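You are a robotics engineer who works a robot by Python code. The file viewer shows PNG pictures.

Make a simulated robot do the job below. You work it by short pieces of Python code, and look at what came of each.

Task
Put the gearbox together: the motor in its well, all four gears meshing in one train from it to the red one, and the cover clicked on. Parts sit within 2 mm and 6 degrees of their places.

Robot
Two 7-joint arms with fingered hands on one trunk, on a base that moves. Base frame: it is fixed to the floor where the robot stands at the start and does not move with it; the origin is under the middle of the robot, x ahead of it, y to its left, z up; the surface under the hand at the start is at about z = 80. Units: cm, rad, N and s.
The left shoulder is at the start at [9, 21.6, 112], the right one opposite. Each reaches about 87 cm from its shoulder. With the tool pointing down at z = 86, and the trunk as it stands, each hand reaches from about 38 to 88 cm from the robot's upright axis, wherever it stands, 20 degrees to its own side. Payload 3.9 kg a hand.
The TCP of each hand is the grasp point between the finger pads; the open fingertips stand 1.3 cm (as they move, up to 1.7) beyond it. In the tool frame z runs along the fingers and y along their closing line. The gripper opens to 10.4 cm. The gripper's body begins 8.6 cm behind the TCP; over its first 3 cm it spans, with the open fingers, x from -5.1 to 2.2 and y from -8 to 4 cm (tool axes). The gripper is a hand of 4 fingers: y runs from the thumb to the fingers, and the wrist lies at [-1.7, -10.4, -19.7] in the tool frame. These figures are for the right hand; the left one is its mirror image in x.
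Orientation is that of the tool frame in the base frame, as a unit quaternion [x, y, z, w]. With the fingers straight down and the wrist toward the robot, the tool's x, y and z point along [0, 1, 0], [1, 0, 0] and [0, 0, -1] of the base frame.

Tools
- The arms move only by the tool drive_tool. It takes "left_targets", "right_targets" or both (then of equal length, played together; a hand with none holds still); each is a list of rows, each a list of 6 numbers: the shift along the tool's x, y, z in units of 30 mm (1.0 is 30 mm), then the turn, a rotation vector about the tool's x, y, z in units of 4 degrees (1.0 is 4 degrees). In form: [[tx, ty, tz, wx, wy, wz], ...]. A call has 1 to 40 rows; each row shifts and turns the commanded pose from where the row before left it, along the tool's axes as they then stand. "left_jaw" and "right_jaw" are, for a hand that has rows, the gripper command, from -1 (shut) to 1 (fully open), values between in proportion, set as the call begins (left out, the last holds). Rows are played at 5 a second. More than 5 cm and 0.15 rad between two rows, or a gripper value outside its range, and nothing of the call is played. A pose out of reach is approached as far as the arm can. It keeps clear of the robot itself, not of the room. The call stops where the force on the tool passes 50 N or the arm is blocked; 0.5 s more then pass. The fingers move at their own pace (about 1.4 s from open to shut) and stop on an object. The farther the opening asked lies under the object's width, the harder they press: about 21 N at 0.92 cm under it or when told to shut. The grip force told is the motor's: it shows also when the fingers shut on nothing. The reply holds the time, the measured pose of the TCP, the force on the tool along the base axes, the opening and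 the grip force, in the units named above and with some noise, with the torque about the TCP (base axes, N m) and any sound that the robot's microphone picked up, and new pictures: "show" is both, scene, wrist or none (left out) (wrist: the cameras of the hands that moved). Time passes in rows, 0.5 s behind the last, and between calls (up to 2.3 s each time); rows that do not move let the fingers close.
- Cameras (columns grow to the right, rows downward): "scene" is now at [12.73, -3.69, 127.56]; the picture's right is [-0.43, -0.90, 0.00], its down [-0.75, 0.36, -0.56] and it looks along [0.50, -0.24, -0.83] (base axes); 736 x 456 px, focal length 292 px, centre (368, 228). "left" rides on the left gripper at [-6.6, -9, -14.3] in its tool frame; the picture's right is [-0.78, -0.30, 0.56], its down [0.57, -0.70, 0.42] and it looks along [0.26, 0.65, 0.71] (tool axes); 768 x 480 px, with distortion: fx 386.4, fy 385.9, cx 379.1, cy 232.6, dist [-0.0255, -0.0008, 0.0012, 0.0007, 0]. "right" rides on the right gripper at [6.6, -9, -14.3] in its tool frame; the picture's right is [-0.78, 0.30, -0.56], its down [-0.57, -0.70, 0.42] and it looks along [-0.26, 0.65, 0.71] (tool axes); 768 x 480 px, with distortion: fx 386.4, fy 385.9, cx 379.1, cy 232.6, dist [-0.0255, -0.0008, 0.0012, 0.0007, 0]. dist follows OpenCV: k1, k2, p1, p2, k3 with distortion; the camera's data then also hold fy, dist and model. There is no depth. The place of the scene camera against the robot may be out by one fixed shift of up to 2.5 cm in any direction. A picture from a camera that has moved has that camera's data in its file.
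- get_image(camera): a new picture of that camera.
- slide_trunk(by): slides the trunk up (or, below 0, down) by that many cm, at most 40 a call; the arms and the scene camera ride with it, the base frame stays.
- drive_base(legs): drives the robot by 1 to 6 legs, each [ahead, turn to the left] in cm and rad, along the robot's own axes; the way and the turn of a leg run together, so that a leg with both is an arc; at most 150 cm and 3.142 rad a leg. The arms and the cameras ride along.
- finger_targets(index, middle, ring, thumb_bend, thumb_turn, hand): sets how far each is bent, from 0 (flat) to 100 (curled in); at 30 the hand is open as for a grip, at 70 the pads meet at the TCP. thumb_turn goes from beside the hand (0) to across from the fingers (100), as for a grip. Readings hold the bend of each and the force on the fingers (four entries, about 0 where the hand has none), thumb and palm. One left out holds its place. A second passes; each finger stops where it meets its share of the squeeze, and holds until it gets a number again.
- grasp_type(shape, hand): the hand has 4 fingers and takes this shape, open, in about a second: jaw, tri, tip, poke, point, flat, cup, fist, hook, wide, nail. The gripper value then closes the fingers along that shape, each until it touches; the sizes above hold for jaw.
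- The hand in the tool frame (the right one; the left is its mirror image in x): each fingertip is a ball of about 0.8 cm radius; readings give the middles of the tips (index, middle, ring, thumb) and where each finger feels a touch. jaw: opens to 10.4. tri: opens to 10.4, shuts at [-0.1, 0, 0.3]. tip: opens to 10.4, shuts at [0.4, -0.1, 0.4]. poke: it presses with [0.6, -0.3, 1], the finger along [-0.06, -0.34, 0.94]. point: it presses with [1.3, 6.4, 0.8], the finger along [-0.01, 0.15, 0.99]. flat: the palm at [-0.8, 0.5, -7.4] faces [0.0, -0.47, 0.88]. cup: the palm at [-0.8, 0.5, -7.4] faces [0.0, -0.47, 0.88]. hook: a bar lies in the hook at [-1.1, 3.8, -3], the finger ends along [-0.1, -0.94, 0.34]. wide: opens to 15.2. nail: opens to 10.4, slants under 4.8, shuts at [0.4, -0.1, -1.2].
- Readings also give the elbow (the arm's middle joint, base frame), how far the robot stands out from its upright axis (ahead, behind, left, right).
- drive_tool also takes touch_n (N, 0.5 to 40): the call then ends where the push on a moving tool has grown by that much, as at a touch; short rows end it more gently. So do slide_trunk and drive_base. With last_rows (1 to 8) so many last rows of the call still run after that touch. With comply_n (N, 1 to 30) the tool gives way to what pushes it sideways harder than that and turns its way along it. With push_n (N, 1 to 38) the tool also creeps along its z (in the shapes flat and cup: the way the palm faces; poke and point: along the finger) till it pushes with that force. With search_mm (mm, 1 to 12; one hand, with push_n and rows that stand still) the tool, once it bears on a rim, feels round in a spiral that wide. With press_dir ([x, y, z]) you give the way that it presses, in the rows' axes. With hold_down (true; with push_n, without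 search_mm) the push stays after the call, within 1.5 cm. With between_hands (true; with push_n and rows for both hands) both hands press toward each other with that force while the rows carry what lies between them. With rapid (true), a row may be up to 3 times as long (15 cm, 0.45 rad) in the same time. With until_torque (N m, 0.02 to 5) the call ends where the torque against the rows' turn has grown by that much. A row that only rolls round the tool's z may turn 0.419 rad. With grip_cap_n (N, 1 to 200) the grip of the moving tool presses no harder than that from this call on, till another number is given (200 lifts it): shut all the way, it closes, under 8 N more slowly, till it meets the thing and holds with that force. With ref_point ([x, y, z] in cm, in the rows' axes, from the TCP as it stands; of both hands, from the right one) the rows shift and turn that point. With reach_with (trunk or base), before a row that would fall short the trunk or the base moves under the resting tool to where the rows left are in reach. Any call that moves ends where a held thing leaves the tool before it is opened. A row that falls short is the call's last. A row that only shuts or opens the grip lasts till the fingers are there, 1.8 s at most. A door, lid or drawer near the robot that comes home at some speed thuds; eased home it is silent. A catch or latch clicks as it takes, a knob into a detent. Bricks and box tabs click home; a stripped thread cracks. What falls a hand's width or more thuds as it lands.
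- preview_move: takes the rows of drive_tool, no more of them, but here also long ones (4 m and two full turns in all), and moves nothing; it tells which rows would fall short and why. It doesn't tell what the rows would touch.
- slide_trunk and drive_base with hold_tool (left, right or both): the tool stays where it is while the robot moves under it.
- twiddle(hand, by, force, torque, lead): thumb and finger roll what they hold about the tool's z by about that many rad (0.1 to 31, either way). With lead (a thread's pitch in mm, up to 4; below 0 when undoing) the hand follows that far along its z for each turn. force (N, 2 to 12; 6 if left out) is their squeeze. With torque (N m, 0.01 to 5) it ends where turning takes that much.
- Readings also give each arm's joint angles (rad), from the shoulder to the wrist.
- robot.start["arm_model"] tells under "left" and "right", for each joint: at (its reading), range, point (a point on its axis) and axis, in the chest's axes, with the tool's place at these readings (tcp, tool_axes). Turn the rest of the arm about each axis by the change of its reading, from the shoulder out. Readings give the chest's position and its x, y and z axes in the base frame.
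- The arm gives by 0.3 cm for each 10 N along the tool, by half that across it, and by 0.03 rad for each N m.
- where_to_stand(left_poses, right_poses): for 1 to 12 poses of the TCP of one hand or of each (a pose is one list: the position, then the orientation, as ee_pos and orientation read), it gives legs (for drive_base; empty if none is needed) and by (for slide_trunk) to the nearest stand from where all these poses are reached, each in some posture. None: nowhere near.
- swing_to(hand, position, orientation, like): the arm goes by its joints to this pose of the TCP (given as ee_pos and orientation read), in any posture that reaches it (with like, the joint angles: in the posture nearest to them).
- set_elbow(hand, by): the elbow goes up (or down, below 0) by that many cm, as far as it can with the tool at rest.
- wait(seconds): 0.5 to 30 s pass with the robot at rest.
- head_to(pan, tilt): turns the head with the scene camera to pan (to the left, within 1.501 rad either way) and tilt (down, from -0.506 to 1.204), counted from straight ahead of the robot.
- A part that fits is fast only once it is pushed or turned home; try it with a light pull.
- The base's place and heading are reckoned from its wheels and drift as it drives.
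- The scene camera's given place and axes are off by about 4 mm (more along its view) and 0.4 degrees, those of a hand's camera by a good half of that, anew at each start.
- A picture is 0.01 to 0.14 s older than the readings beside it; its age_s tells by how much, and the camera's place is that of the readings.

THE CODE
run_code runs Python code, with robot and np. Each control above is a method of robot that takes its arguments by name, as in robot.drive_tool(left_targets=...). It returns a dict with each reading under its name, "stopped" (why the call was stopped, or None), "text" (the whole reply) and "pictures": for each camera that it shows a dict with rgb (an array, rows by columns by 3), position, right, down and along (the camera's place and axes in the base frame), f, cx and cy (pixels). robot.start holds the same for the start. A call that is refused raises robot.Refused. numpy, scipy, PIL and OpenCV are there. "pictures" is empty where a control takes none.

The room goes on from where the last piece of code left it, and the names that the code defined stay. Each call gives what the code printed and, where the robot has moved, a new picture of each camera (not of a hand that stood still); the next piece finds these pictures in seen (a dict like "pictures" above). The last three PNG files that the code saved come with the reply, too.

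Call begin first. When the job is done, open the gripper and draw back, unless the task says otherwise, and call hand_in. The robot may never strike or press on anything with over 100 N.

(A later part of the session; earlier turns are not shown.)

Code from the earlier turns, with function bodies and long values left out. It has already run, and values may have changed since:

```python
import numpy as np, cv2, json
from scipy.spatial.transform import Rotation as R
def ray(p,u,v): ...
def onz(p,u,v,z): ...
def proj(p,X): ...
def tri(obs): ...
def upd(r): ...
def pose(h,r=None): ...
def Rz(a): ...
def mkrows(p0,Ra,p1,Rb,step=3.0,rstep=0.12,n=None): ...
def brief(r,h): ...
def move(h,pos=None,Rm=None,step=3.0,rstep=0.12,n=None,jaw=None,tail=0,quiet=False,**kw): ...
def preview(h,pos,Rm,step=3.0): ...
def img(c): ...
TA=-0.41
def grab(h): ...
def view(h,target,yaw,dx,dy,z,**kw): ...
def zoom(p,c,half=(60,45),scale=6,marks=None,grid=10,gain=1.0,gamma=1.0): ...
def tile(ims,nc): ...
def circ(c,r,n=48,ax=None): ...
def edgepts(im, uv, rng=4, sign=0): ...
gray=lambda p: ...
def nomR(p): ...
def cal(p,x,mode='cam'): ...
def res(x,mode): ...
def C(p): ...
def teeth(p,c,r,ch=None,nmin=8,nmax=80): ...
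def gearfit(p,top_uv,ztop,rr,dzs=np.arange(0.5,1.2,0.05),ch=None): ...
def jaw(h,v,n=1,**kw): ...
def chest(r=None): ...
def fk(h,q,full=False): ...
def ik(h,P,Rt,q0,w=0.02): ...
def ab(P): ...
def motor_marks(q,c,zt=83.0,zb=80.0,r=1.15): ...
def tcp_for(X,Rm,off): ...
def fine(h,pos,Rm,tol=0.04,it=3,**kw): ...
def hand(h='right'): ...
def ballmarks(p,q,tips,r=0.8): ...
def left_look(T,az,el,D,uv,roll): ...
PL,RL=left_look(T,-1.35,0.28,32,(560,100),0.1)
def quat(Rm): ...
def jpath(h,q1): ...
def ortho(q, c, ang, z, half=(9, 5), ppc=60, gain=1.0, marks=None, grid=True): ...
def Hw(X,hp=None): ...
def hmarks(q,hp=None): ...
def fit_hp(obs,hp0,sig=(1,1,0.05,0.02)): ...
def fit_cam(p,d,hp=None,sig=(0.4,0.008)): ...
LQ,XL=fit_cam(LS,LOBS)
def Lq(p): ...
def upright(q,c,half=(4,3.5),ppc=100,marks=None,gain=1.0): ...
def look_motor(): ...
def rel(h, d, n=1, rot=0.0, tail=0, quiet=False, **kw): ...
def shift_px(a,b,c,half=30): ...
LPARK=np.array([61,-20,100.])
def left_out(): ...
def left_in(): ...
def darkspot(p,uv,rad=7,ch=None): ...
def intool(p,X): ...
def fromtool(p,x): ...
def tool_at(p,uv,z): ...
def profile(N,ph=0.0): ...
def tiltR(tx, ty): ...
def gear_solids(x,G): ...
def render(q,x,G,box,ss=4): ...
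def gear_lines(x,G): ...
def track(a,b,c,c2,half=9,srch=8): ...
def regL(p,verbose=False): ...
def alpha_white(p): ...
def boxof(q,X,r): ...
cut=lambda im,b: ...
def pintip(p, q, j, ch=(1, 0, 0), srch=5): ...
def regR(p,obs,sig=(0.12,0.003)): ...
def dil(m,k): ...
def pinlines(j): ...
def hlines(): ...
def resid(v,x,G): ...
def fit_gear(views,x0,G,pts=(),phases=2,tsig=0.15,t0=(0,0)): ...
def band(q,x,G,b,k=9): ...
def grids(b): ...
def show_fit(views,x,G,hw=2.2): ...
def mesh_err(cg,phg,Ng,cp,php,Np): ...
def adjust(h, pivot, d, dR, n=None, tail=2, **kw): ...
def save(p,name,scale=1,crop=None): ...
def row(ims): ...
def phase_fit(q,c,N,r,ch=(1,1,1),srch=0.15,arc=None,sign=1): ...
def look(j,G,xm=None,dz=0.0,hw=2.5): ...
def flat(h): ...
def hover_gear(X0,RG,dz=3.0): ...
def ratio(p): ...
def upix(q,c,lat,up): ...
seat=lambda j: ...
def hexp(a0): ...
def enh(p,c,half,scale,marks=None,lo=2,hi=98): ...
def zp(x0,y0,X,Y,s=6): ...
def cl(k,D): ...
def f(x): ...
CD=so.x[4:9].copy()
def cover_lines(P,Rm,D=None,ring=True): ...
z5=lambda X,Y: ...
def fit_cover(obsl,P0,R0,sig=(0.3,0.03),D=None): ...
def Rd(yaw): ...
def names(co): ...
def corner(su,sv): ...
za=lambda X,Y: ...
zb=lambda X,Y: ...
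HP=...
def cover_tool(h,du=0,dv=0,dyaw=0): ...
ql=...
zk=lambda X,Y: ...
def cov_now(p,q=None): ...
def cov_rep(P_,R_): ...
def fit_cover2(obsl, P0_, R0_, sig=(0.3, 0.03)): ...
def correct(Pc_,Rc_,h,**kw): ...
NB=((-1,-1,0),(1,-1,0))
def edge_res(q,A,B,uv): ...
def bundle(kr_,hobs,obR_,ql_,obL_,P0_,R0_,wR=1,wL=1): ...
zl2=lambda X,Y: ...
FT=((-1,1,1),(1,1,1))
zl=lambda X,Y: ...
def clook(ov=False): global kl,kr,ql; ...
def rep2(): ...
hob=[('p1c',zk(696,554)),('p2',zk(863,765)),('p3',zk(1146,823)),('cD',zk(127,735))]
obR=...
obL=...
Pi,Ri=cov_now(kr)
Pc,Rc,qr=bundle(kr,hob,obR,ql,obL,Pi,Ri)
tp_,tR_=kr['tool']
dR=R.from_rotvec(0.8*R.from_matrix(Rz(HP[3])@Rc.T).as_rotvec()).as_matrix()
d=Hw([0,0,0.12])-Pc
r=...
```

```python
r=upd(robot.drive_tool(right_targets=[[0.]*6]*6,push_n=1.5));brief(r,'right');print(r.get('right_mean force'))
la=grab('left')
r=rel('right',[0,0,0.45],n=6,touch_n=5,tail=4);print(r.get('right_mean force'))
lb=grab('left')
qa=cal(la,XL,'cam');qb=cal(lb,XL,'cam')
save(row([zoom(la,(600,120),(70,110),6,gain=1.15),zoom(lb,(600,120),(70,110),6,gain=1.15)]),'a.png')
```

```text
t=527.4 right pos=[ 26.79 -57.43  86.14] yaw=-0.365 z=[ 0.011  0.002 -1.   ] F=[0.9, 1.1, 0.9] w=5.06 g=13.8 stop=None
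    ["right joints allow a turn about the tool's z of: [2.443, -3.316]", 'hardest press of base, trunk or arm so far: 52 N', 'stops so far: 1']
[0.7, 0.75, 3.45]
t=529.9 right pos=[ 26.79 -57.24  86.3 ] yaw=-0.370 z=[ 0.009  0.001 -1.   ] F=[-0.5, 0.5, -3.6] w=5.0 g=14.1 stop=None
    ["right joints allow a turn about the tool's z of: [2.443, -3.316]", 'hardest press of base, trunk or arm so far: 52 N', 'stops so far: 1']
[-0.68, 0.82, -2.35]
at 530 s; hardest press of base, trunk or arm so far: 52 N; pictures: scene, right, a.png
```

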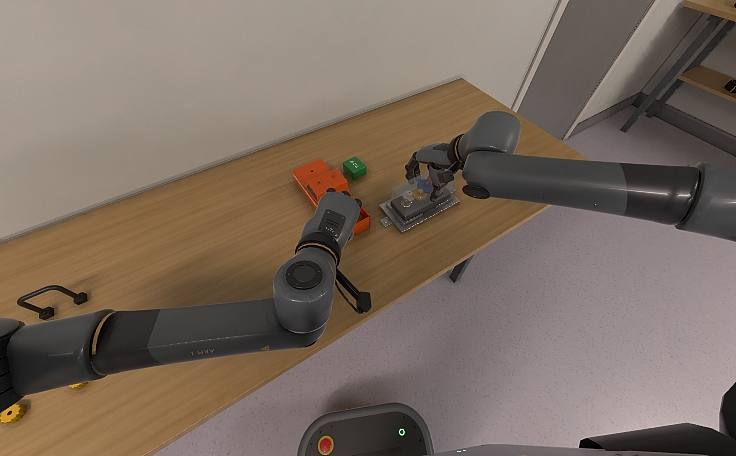

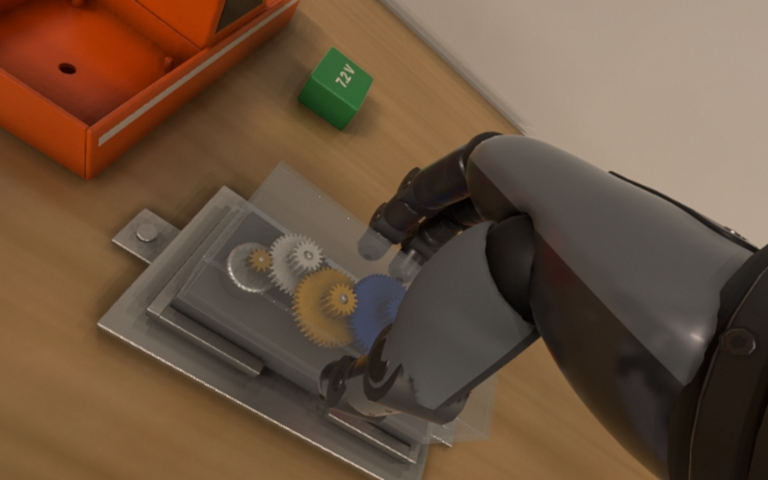

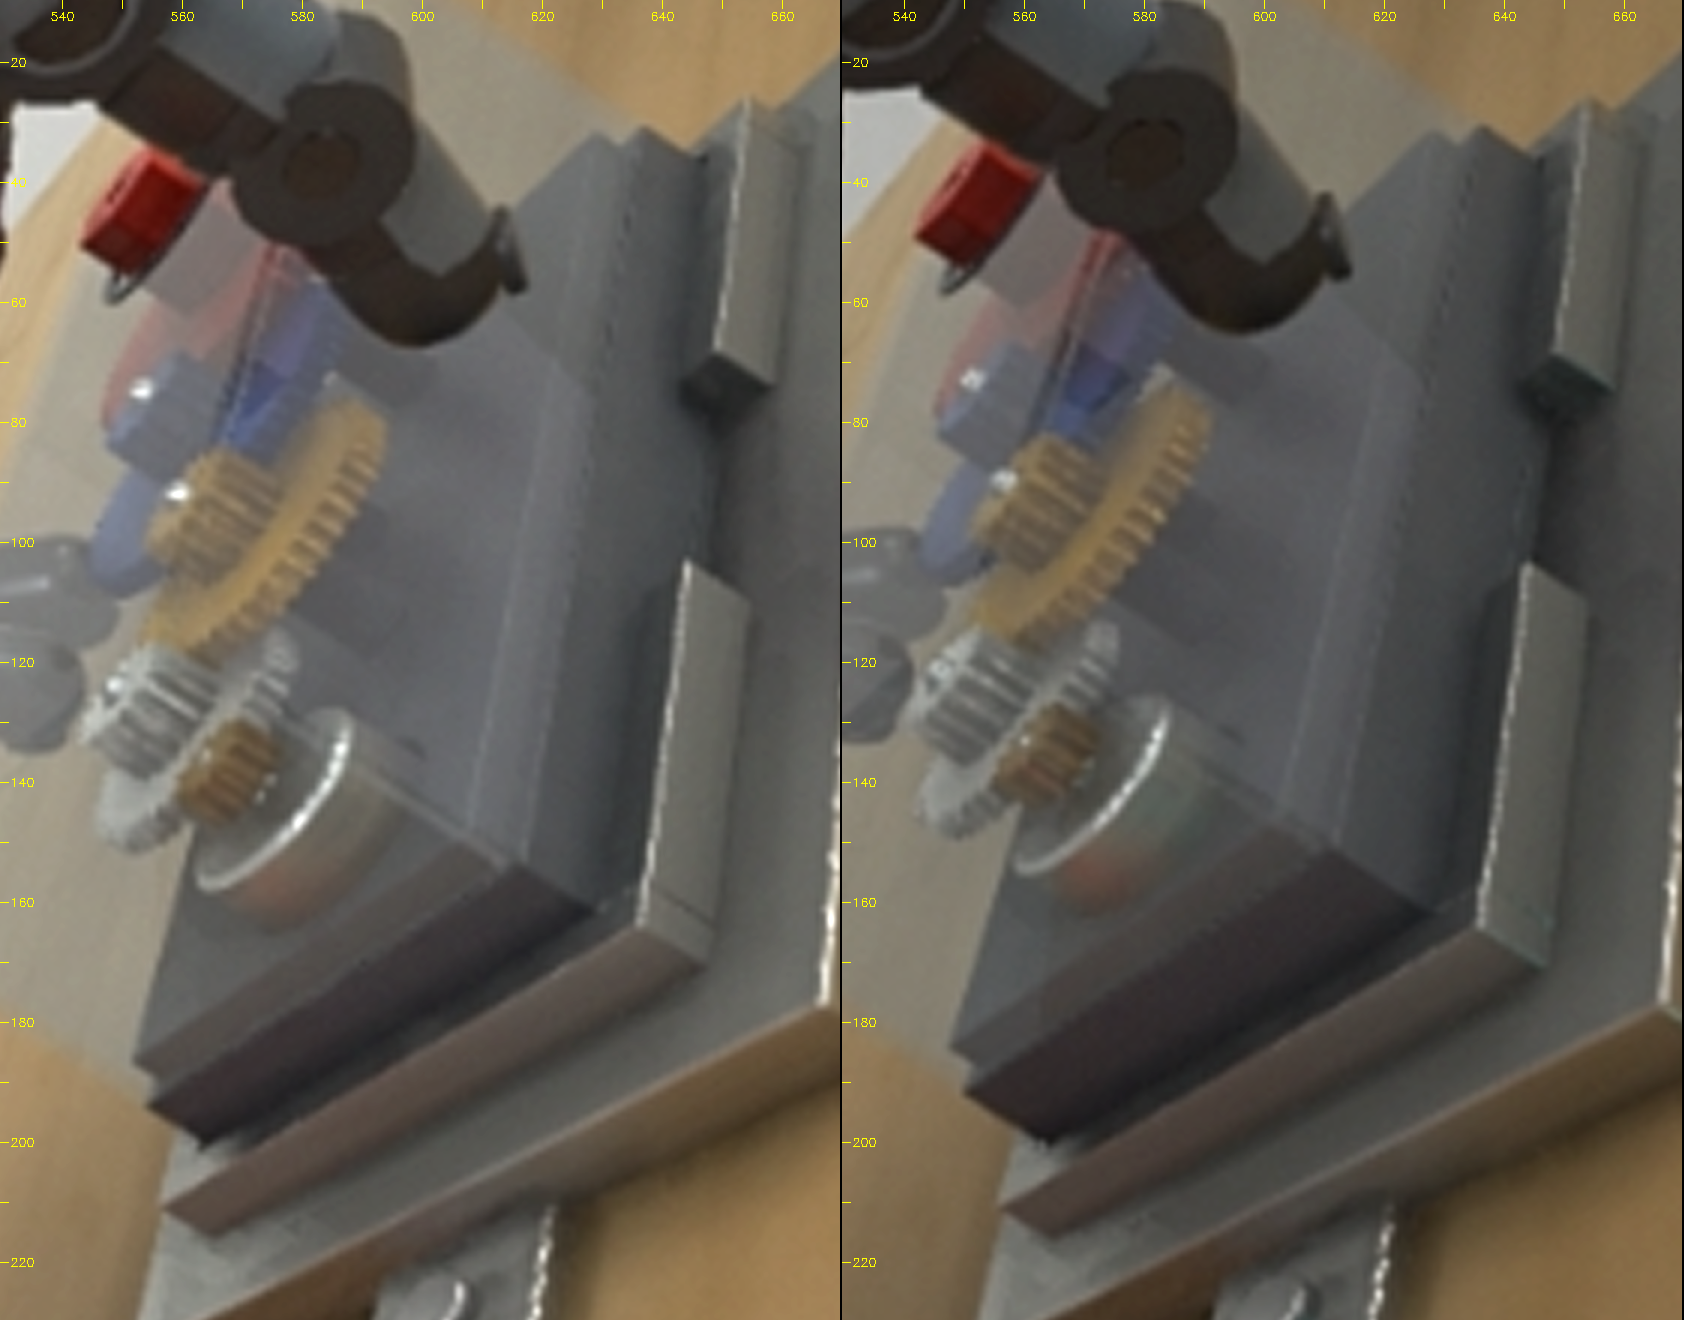

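```python
r=upd(robot.drive_tool(right_targets=[[0.]*6]*10,push_n=7));brief(r,'right');print(r.get('right_mean force'))
r=upd(robot.drive_tool(right_targets=[[0.]*6]*6,push_n=1.5));brief(r,'right');print(r.get('right_mean force'))
r=jaw('right',0.6,6);brief(r,'right');print(r['right_finger forces'])
if r['right_gripper_width']>7:
    r=rel('right',[0,0,9],n=9,tail=1,touch_n=5)
    f1=view('right',HP,-0.45,8,0,96)
    fl=grab('left')
    c=proj(C(f1),Hw([0,0,2]))
    save(zoom(f1,c,(160,115),6,gain=1.4),'a.png')
    qf=regL(fl)
    save(upright(qf,Hw([0,0,1.8]),(8,5),118,[],1.2),'b.png')
```

```text
t=532.4 right pos=[ 26.79 -57.36  85.99] yaw=-0.365 z=[ 0.014 -0.003 -1.   ] F=[-0.7, 2.5, 7.8] w=5.04 g=13.6 stop=None
    ["right joints allow a turn about the tool's z of: [2.443, -3.142]", 'hardest press of base, trunk or arm so far: 52 N', 'stops so far: 1']
[-1.14, 2.16, 5.3]
t=534.1 right pos=[ 26.82 -57.3   86.2 ] yaw=-0.365 z=[ 0.012  0.001 -1.   ] F=[0.1, 2.2, 0.3] w=5.01 g=14.8 stop=None
    ["right joints allow a turn about the tool's z of: [2.443, -3.316]", 'hardest press of base, trunk or arm so far: 52 N', 'stops so far: 1']
[0.11, 1.82, 2.73]
t=536.4 right pos=[ 26.72 -57.31  86.09] yaw=-0.365 z=[ 0.012  0.001 -1.   ] F=[0.2, 0.1, -0.4] w=8.47 g=0.2 stop=None
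    ["right joints allow a turn about the tool's z of: [2.443, -3.316]", 'hardest press of base, trunk or arm so far: 52 N', 'stops so far: 1']
[0.1, 0.0, 0.0, 0.0, 0.0, 0.0]
t=540.4 right pos=[ 26.63 -57.39  95.09] yaw=-0.365 z=[ 0.013 -0.001 -1.   ] F=[-0.2, -0.6, -1.0] w=8.47 g=0.0 stop=None
    ["right joints allow a turn about the tool's z of: [2.443, -3.316]", 'hardest press of base, trunk or arm so far: 52 N', 'stops so far: 1']
t=541.7 right pos=[ 22.92 -64.55  96.09] yaw=-0.454 z=[-0.001  0.002 -1.   ] F=[-0.4, -0.7, -1.2] w=8.47 g=0.1 stop=None
    ["right joints allow a turn about the tool's z of: [2.793, -2.094]", 'hardest press of base, trunk or arm so far: 52 N', 'stops so far: 1']
regL n 5 rms 2.05
at 542 s; hardest press of base, trunk or arm so far: 52 N; pictures: scene, right, a.png, b.png
```

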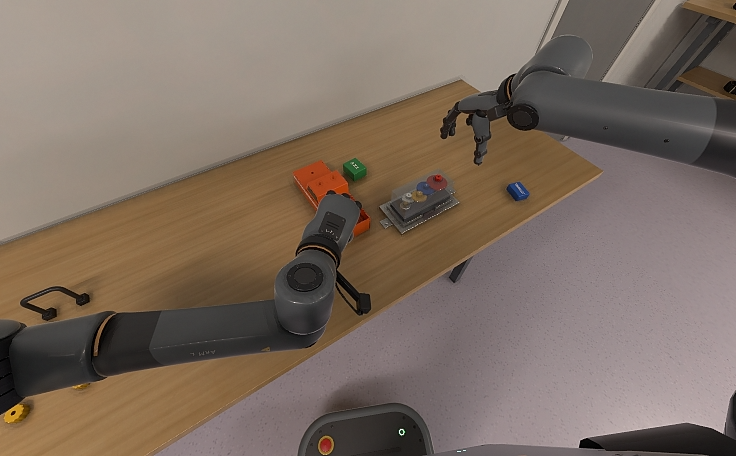

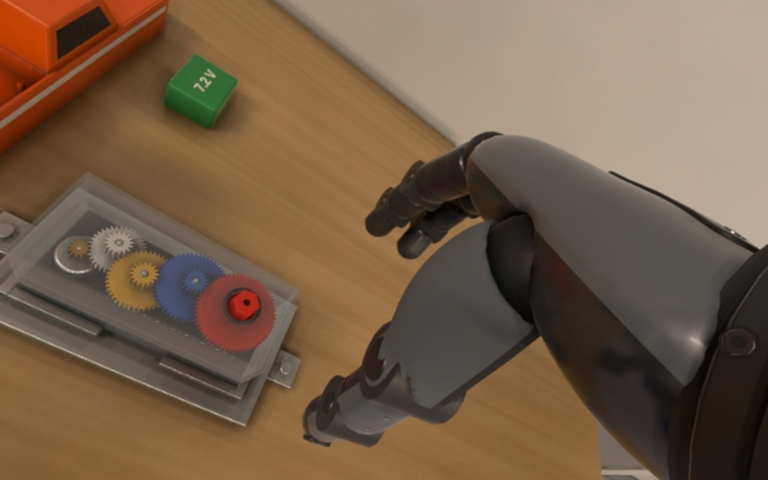

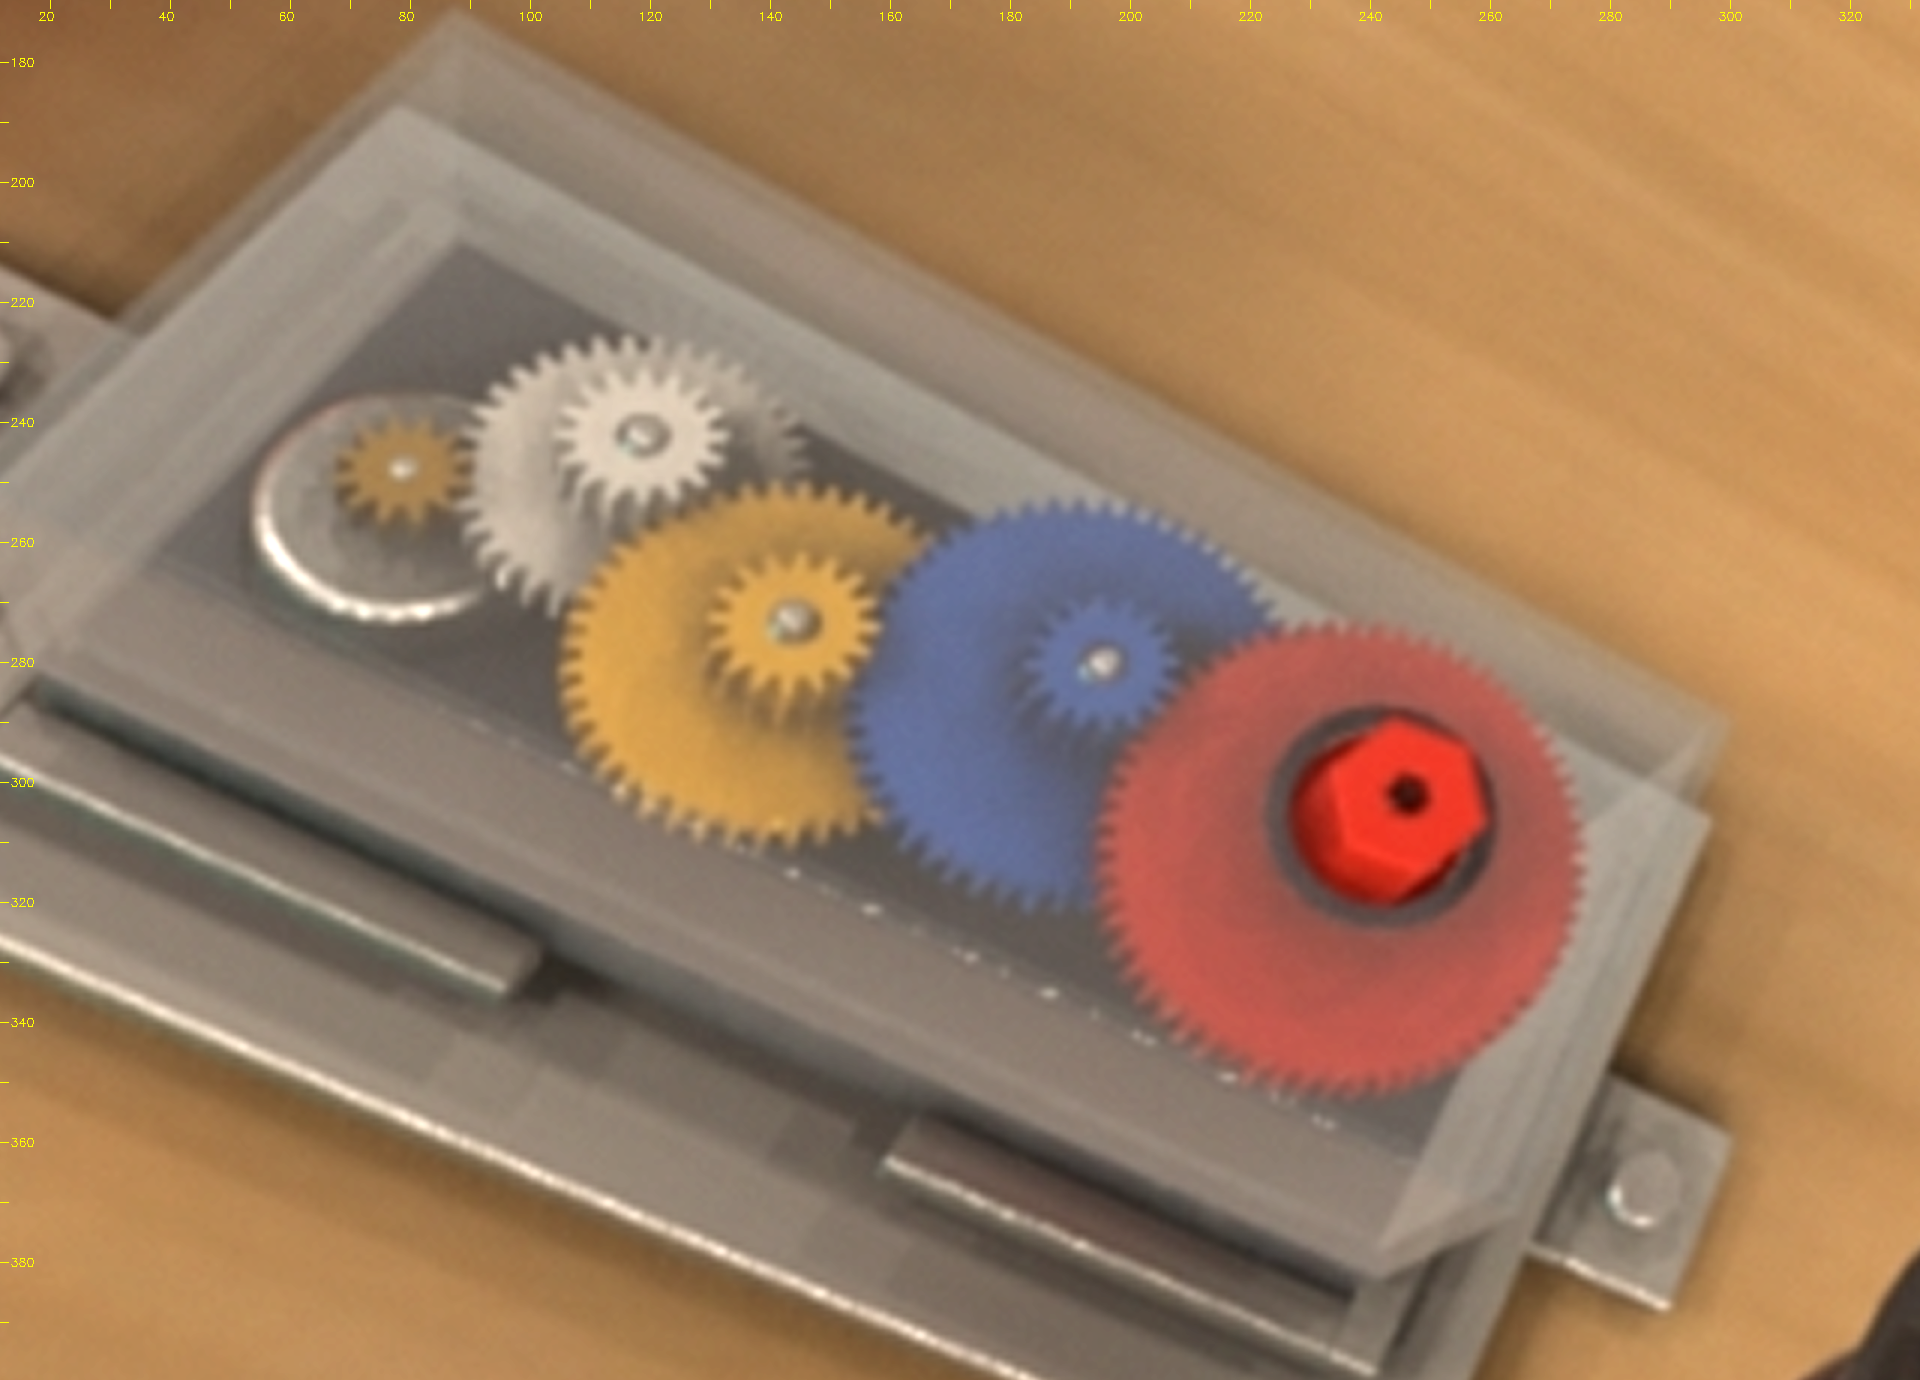

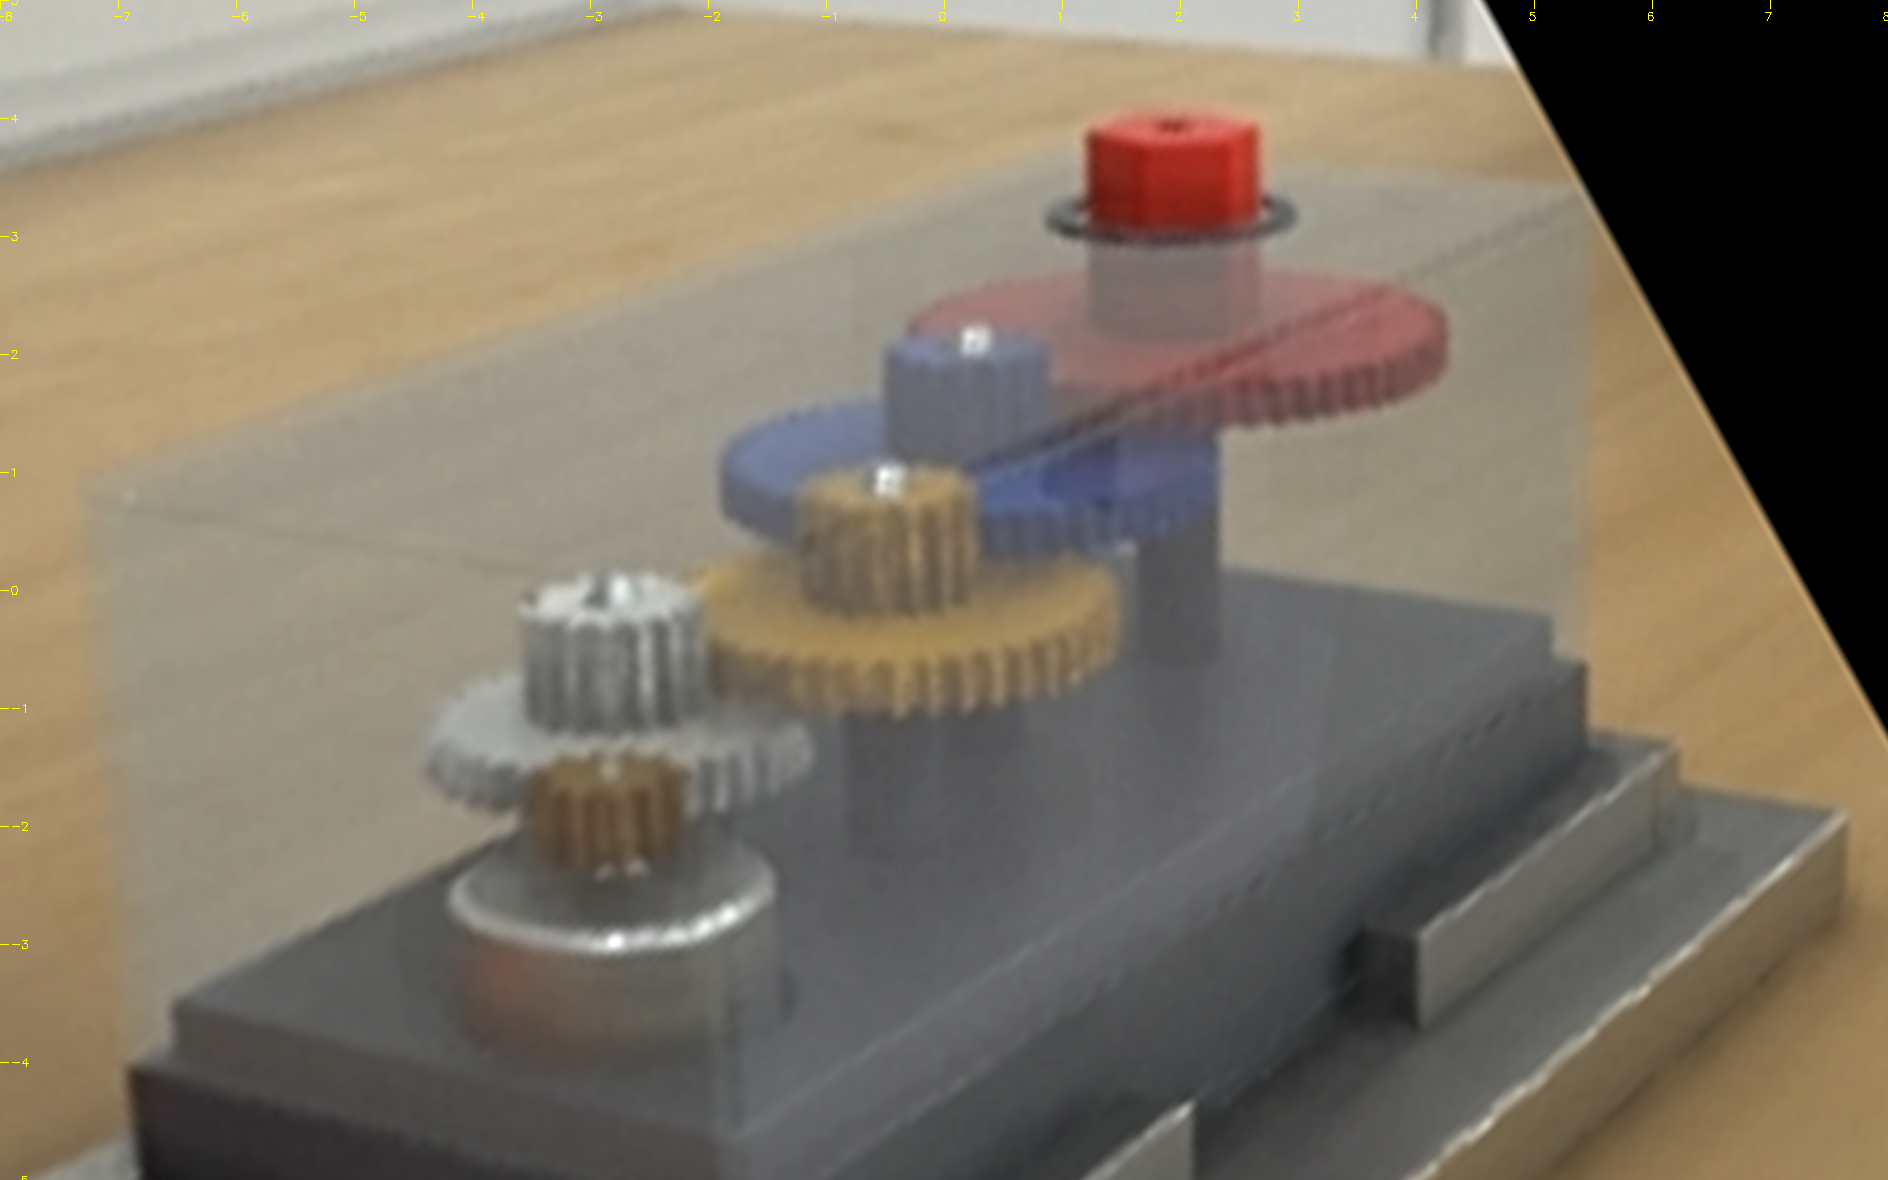

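```python
r=move('right',[22,-64,106],Rd(-0.45),jaw=1.0)
left_out()
r=move('left',LPARK+[-3,0,10],RL)
s1=upd(robot.head_to(pan=-0.148,tilt=0.949))['pictures']['scene']
s2=upd(robot.head_to(pan=1.0,tilt=0.9))['pictures']['scene']
s0=robot.start['pictures']['scene']
print(s0['position'],s2['position'])
cen=np.array([58*np.cos(TA)-5*np.sin(TA),58*np.sin(TA)+5*np.cos(TA),80.5])
ims=[ortho(s,cen,TA-np.pi/2,80.5,half=(70,32),ppc=13,grid=False,gain=1.15) for s in (s0,s1,s2)]
for nm,im in zip('abc',ims): save(im,nm+'.png')
```

```text
t=543.0 right pos=[ 22.22 -63.79 106.17] yaw=-0.449 z=[-0.002 -0.001 -1.   ] F=[0.2, 0.6, 0.8] w=9.62 g=0.0 stop=None
    ["right joints allow a turn about the tool's z of: [3.142, -1.92]", 'hardest press of base, trunk or arm so far: 52 N', 'stops so far: 1']
t=546.7 left pos=[ 61.11 -19.62 100.58] yaw=-1.439 z=[ 0.508 -0.427 -0.748] F=[-0.1, 0.1, 0.3] w=0.0 g=0.0 stop=None
    ["left joints allow a turn about the tool's z of: [0.0, -2.269]", 'hardest press of base, trunk or arm so far: 52 N', 'stops so far: 1']
[0.274, 1.878, -0.761, 2.079, -1.019, -0.328, 2.313] [43.28, 27.27, 125.87]
t=548.1 left pos=[ 57.94 -20.11 109.75] yaw=-1.444 z=[ 0.5   -0.433 -0.75 ] F=[0.1, -0.3, 0.5] w=0.0 g=0.0 stop=None
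    ["left joints allow a turn about the tool's z of: [0.0, -1.745]", 'hardest press of base, trunk or arm so far: 52 N', 'stops so far: 1']
[ 12.73  -3.69 127.56] [ 12.39  -1.93 136.72]
at 551 s; hardest press of base, trunk or arm so far: 52 N; pictures: scene, right, left, a.png, b.png, c.png
```

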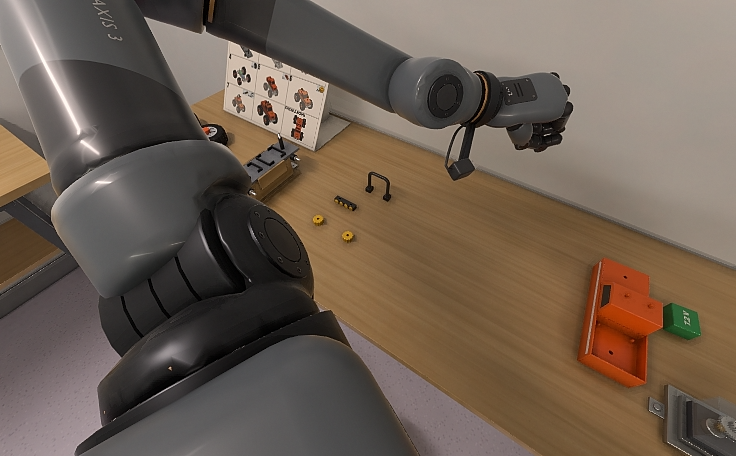

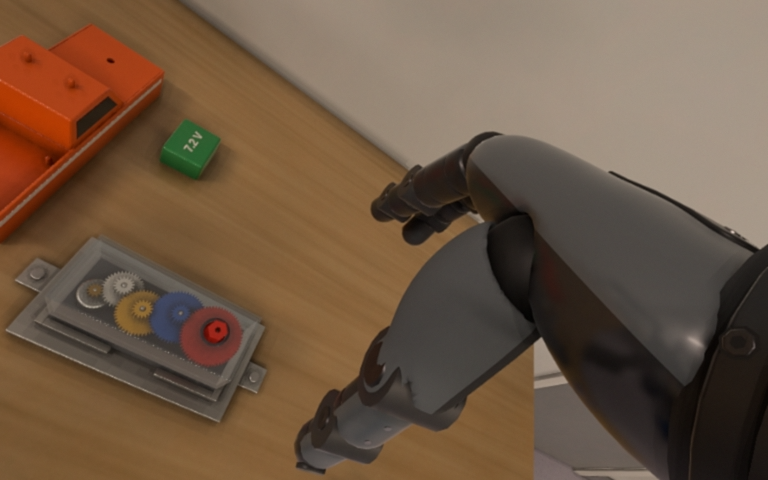

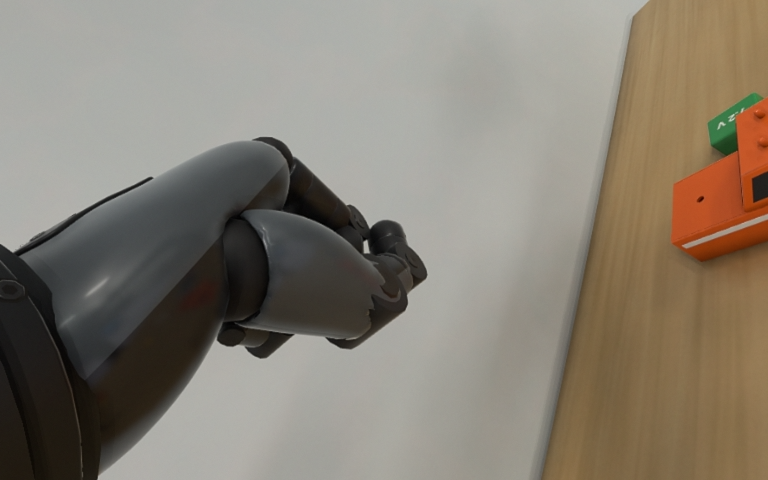

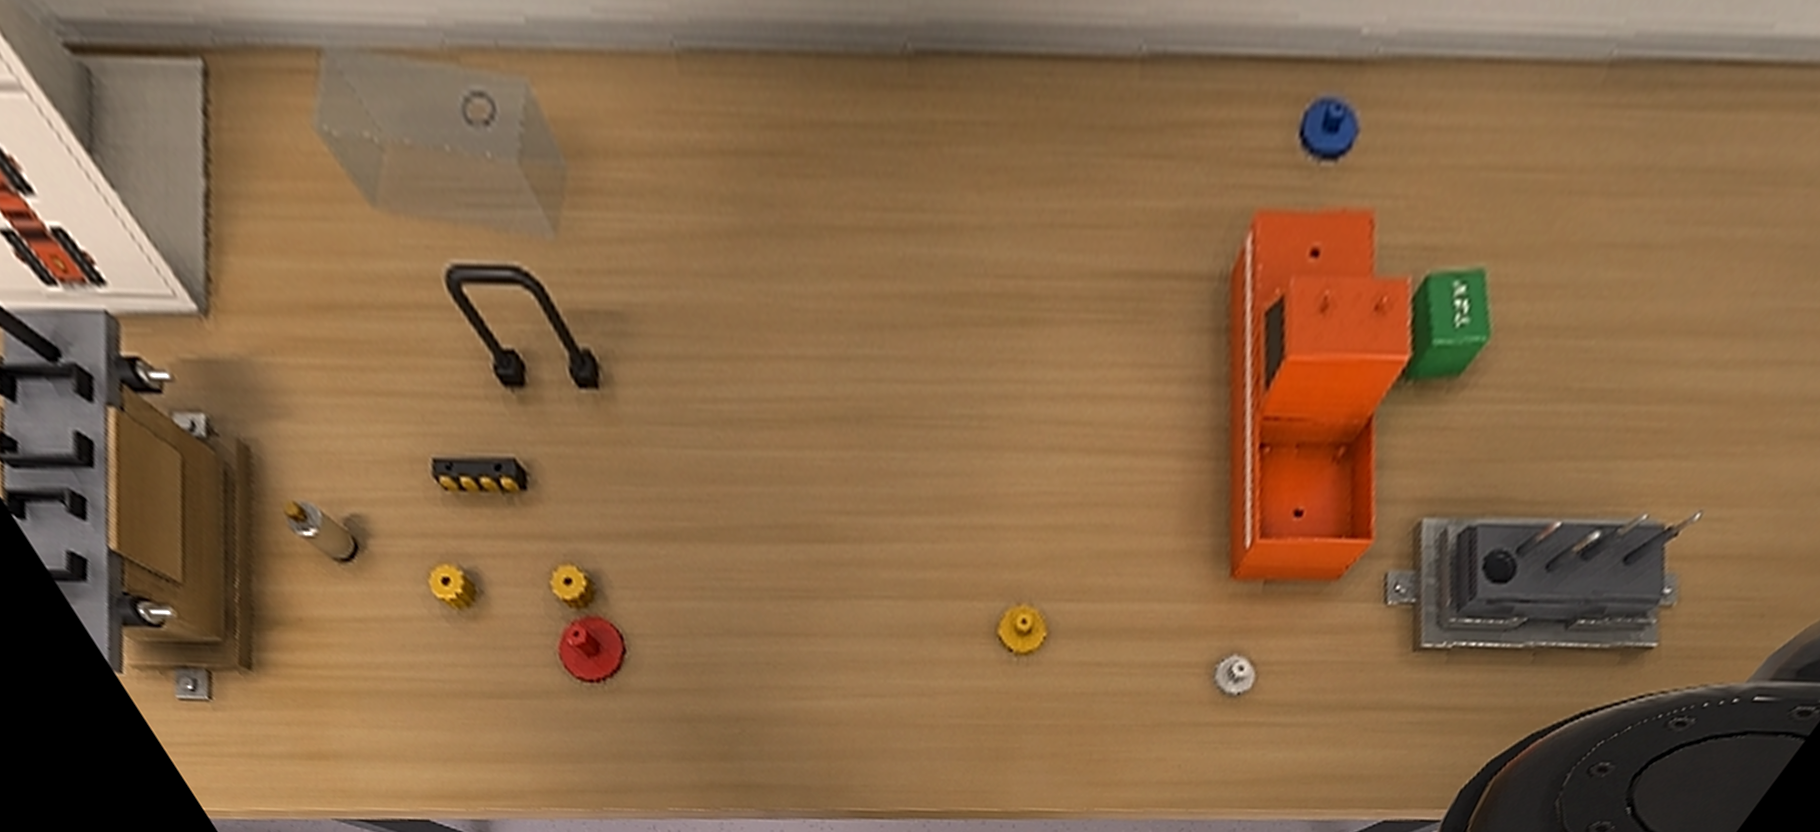

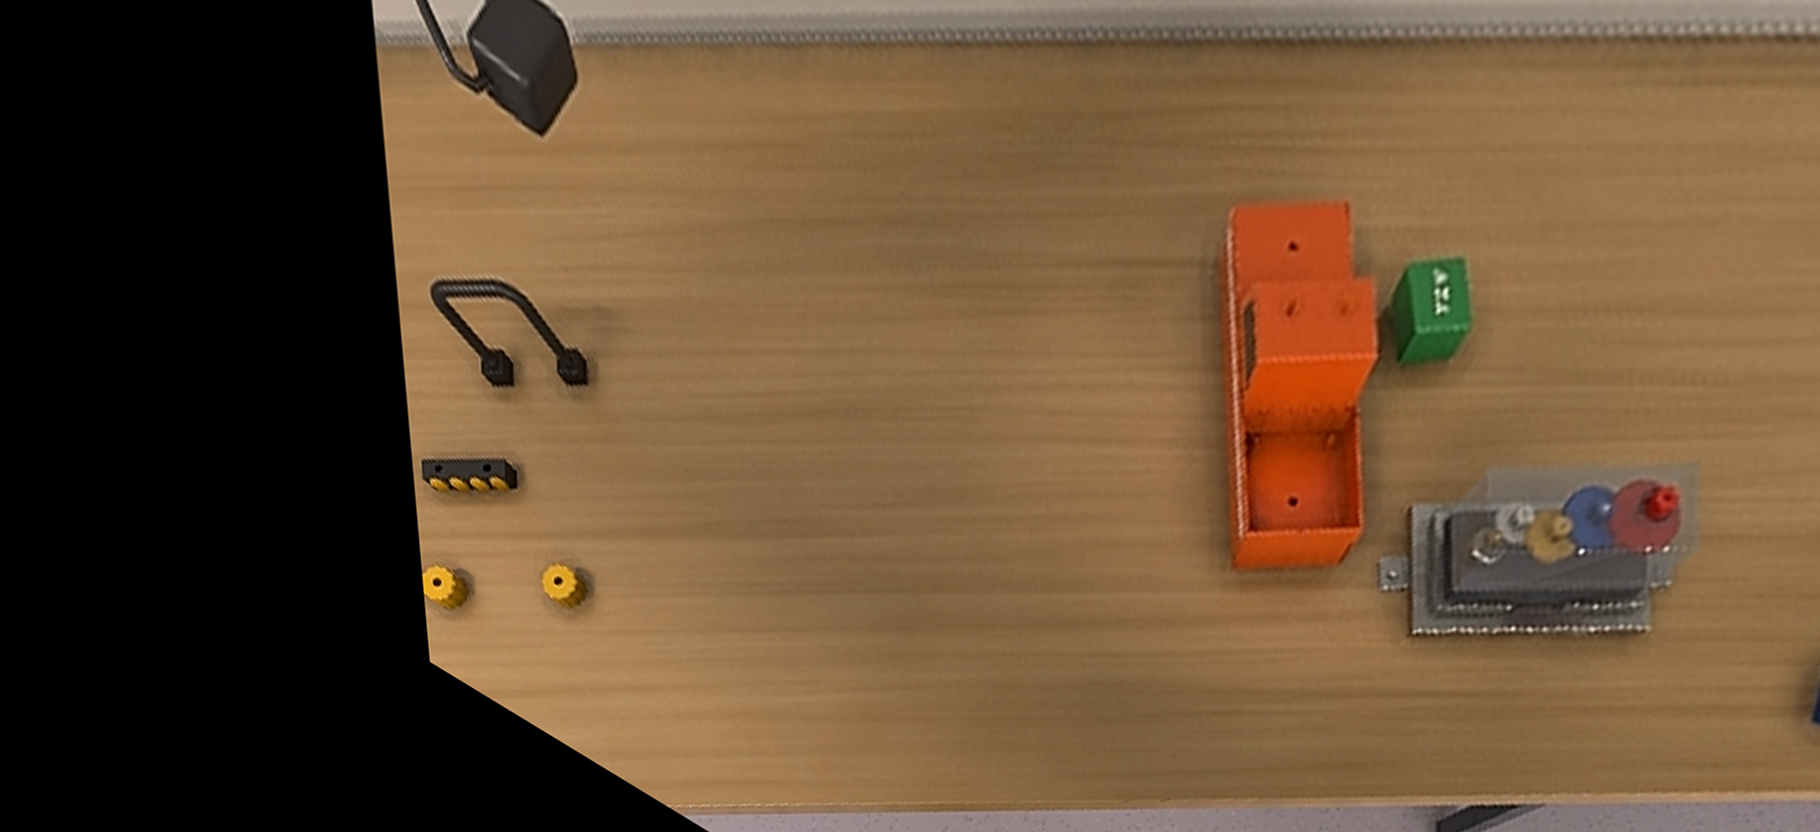

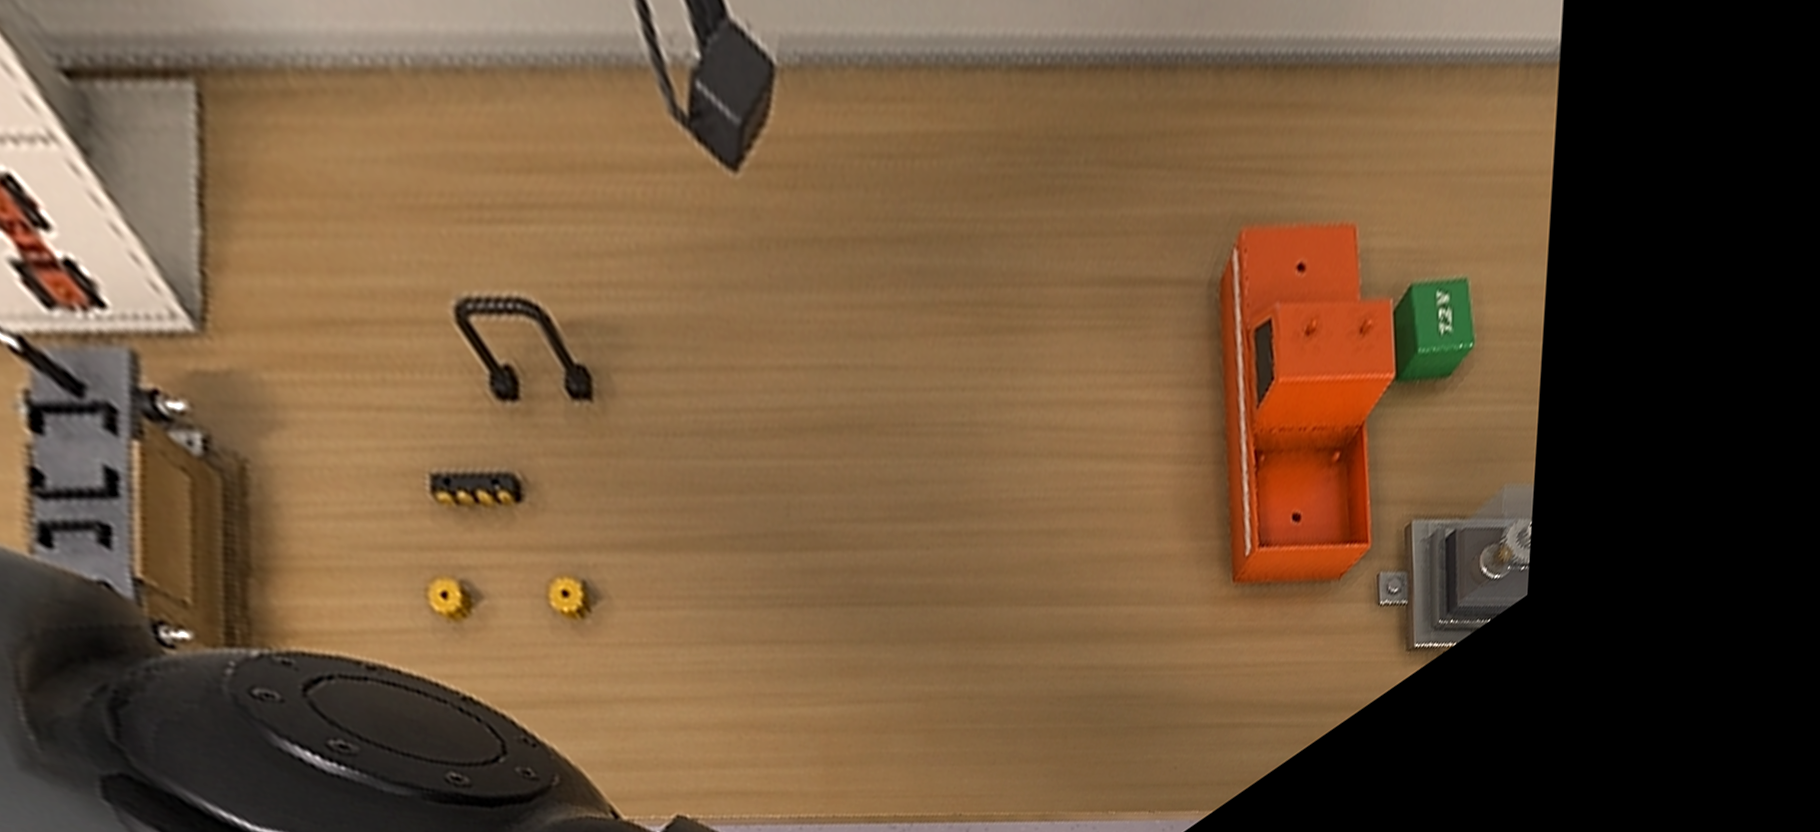

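Request:
hand_in()

```text
Handed in.
```

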